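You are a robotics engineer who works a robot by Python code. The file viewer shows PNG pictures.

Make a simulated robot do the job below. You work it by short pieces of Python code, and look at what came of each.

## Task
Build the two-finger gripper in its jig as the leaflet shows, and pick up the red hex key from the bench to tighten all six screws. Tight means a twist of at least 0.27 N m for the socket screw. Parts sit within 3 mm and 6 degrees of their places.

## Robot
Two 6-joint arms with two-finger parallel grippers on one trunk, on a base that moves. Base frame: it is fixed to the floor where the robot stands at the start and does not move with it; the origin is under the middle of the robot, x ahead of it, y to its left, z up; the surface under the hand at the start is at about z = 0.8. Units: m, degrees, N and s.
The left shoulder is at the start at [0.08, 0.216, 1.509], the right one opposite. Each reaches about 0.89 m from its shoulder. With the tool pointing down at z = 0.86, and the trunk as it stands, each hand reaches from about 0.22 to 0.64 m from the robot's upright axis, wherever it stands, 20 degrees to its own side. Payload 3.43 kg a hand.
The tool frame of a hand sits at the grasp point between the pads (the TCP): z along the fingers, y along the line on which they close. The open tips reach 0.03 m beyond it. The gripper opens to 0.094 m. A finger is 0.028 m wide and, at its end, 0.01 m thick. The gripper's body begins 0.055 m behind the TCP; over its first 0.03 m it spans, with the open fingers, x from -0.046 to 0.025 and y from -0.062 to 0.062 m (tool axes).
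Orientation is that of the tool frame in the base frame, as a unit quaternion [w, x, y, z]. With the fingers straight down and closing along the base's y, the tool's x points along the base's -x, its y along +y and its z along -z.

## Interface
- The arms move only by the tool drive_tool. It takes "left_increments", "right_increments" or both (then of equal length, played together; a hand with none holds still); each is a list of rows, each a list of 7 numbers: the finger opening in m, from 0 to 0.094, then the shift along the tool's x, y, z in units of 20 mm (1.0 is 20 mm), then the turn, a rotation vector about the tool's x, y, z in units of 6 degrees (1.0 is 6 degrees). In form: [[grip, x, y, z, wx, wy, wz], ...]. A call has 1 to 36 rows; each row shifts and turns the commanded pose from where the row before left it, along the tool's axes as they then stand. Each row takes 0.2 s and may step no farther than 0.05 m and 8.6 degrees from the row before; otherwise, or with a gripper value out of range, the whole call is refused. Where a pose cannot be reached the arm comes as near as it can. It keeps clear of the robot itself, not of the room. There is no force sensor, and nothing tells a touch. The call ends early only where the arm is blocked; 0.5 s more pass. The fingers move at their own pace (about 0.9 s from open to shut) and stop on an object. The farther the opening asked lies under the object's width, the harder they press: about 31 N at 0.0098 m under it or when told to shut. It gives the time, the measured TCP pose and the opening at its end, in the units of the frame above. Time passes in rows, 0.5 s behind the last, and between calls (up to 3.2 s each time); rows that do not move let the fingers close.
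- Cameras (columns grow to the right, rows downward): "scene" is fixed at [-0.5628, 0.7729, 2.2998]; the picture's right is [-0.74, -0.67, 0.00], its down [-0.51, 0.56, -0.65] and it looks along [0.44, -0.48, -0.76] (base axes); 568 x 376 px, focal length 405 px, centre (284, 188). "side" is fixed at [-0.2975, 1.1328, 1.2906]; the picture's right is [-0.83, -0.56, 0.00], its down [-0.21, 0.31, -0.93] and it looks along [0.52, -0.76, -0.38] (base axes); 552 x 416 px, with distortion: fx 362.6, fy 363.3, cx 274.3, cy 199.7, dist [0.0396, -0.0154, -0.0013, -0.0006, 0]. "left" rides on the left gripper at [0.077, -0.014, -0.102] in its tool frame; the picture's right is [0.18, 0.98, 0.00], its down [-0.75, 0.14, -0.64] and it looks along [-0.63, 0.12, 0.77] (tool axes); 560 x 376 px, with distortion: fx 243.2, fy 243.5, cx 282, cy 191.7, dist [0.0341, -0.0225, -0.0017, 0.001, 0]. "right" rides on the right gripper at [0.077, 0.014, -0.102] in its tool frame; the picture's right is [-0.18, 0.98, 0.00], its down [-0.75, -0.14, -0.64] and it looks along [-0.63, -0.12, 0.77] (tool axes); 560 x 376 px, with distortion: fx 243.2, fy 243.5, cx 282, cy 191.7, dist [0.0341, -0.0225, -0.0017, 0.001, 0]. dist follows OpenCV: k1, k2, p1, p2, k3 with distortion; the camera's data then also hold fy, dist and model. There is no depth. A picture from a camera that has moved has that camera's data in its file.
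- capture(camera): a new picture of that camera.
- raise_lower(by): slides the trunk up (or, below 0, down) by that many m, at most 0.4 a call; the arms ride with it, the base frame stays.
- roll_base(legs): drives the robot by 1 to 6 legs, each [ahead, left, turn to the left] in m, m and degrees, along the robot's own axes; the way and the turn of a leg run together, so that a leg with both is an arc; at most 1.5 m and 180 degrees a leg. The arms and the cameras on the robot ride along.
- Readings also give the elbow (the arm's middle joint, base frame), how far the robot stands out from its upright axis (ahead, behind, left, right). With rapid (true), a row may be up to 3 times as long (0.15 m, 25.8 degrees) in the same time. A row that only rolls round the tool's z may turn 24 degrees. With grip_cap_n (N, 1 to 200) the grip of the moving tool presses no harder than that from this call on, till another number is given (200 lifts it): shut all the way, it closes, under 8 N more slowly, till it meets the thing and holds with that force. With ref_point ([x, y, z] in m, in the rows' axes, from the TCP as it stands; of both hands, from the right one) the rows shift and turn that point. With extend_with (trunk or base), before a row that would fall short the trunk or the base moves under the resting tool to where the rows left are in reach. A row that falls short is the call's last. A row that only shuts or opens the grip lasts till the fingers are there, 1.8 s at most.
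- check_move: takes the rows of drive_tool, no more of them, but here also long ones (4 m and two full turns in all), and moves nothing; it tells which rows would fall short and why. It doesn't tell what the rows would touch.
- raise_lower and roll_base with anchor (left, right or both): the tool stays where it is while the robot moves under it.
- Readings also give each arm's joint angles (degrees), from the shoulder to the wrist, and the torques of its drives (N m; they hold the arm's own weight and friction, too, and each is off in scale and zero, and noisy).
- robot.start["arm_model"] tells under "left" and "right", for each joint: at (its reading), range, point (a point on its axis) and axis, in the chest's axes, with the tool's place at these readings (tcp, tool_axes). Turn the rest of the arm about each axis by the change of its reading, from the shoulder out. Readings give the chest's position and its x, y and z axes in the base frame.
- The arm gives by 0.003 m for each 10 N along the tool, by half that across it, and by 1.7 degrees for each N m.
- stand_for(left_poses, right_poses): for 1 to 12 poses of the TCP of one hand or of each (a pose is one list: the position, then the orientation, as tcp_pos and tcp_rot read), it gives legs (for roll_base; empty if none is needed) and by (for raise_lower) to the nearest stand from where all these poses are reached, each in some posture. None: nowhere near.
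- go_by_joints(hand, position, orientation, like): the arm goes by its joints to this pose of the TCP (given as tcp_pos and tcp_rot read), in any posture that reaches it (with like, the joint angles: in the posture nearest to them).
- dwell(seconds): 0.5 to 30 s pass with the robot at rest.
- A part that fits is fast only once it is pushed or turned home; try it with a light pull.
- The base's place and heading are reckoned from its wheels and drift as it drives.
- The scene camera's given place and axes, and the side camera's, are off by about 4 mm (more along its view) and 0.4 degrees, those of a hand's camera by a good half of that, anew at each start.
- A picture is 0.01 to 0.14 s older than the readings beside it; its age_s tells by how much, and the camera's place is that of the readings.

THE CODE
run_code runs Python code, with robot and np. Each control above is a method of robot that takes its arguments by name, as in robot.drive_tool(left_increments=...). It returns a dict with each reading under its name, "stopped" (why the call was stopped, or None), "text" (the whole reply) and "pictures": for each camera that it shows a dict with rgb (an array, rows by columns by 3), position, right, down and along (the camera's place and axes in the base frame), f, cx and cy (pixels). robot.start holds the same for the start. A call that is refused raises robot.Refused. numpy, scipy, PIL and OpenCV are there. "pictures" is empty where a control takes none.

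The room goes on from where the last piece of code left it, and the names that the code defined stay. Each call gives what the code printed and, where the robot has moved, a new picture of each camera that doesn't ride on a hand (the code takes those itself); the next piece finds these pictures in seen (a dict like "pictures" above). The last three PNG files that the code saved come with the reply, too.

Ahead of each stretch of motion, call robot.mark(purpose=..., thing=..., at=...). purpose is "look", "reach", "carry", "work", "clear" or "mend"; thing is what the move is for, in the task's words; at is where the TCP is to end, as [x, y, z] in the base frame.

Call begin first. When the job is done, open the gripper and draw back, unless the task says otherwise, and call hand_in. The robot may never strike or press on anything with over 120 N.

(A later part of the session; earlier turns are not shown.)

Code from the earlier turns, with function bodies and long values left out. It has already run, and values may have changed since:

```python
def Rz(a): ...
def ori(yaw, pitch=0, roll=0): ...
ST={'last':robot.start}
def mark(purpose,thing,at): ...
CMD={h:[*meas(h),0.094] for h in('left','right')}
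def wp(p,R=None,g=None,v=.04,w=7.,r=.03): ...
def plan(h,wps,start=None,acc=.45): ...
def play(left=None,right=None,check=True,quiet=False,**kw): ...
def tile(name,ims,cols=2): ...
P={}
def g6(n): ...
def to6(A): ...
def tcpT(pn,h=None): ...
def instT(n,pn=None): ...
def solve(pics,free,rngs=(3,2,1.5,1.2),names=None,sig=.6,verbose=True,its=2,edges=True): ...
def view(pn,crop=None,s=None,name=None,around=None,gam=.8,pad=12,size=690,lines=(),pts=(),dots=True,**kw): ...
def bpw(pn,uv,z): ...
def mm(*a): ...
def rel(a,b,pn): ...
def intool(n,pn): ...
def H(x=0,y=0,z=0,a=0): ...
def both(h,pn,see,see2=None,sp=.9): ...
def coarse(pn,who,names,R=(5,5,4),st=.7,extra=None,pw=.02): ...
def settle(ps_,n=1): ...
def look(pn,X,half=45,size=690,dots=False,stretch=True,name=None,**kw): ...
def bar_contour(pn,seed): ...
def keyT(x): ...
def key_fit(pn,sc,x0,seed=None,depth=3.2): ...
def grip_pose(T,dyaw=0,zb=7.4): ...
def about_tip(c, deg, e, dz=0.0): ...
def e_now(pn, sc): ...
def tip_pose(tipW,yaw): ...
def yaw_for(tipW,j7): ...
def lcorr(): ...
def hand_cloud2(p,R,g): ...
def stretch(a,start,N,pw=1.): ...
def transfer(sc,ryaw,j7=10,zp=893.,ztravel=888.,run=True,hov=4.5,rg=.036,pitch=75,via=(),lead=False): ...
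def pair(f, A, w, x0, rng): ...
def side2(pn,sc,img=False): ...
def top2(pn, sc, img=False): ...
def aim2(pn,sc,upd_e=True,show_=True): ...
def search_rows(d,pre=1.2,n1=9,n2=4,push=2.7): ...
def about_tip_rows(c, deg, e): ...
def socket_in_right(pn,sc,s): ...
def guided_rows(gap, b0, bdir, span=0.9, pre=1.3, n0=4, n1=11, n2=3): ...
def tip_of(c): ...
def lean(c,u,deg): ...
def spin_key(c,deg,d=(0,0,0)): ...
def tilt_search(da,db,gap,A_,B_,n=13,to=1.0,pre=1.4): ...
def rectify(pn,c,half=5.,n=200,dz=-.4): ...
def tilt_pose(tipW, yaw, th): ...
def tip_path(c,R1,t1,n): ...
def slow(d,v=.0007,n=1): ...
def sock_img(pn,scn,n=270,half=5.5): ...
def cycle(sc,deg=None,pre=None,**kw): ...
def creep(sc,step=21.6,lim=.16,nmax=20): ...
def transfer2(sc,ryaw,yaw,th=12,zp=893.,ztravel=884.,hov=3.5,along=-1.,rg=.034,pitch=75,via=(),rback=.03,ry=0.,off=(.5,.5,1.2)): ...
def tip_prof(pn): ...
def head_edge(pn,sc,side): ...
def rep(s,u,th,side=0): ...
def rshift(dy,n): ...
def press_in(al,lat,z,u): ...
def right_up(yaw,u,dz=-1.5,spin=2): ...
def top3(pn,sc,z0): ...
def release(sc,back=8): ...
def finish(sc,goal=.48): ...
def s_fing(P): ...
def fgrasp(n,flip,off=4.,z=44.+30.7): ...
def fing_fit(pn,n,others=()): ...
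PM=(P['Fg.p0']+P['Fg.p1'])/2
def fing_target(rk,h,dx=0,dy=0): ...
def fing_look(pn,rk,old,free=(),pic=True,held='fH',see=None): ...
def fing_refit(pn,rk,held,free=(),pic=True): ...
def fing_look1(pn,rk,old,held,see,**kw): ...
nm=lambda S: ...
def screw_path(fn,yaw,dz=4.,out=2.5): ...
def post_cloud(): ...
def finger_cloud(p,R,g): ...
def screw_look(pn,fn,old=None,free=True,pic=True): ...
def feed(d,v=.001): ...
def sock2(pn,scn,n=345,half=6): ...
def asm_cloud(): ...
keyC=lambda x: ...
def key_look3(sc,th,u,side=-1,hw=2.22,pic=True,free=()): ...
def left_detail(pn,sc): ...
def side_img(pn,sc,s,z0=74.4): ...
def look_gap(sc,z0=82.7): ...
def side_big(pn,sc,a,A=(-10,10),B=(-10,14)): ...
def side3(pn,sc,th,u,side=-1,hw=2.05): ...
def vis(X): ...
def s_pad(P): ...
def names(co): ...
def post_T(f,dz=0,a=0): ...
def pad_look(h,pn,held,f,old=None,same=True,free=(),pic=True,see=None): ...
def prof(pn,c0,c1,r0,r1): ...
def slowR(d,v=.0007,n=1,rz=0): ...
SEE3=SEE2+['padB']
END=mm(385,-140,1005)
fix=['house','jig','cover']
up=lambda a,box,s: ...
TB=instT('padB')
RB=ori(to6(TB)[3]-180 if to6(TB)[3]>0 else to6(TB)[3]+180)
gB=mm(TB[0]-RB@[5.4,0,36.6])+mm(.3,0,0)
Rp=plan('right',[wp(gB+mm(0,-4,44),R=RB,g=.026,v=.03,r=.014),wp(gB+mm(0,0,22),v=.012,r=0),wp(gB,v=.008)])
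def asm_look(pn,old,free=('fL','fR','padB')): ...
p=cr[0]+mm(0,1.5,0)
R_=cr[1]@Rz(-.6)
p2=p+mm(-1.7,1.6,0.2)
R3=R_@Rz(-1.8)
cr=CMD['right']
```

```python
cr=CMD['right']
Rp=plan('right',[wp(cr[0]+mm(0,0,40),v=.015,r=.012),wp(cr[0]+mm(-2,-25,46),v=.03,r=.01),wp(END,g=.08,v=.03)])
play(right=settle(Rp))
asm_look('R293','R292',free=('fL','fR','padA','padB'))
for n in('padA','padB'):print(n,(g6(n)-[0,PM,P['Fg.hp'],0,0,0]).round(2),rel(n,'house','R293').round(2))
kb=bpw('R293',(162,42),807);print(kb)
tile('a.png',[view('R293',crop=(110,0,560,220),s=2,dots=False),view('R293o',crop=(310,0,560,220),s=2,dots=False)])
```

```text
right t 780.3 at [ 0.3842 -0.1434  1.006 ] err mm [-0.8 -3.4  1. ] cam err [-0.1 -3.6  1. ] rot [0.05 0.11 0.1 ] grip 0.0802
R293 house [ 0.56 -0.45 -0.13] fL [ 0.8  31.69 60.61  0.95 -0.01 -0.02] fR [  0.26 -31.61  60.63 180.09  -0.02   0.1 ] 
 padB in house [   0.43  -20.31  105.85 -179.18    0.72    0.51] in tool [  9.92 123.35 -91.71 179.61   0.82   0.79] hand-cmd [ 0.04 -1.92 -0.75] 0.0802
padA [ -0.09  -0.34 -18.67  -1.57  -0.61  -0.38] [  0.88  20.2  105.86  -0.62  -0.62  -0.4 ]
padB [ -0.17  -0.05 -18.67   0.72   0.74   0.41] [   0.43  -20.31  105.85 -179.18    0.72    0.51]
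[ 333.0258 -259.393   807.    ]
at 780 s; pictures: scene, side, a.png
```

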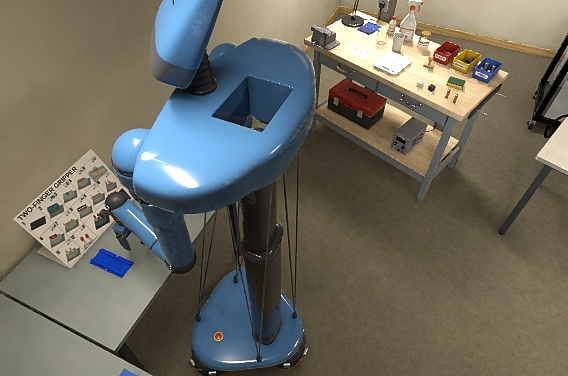

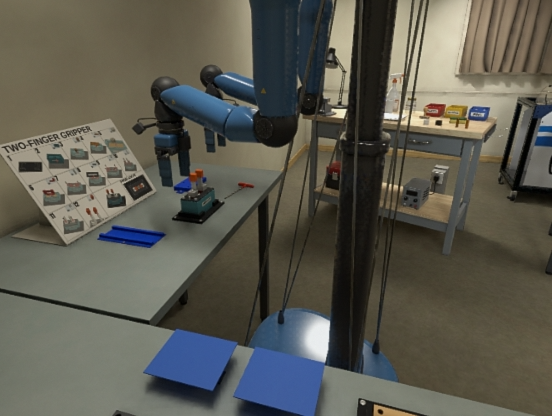

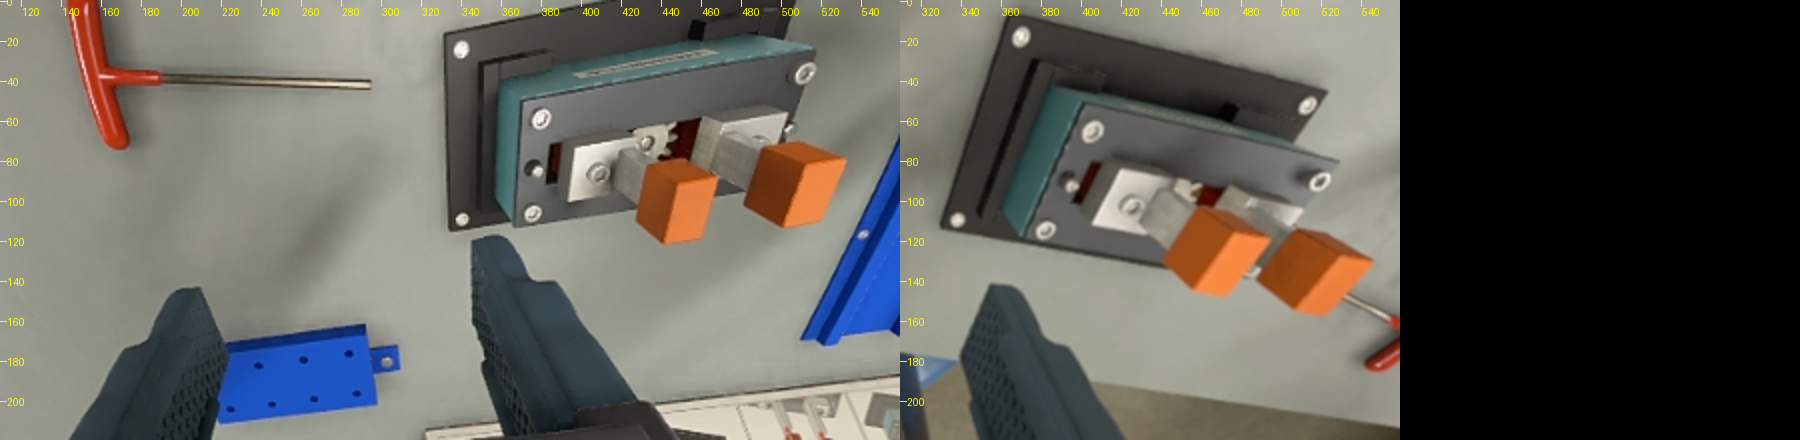

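Request:
hand_in()

```text
Handed in.
```

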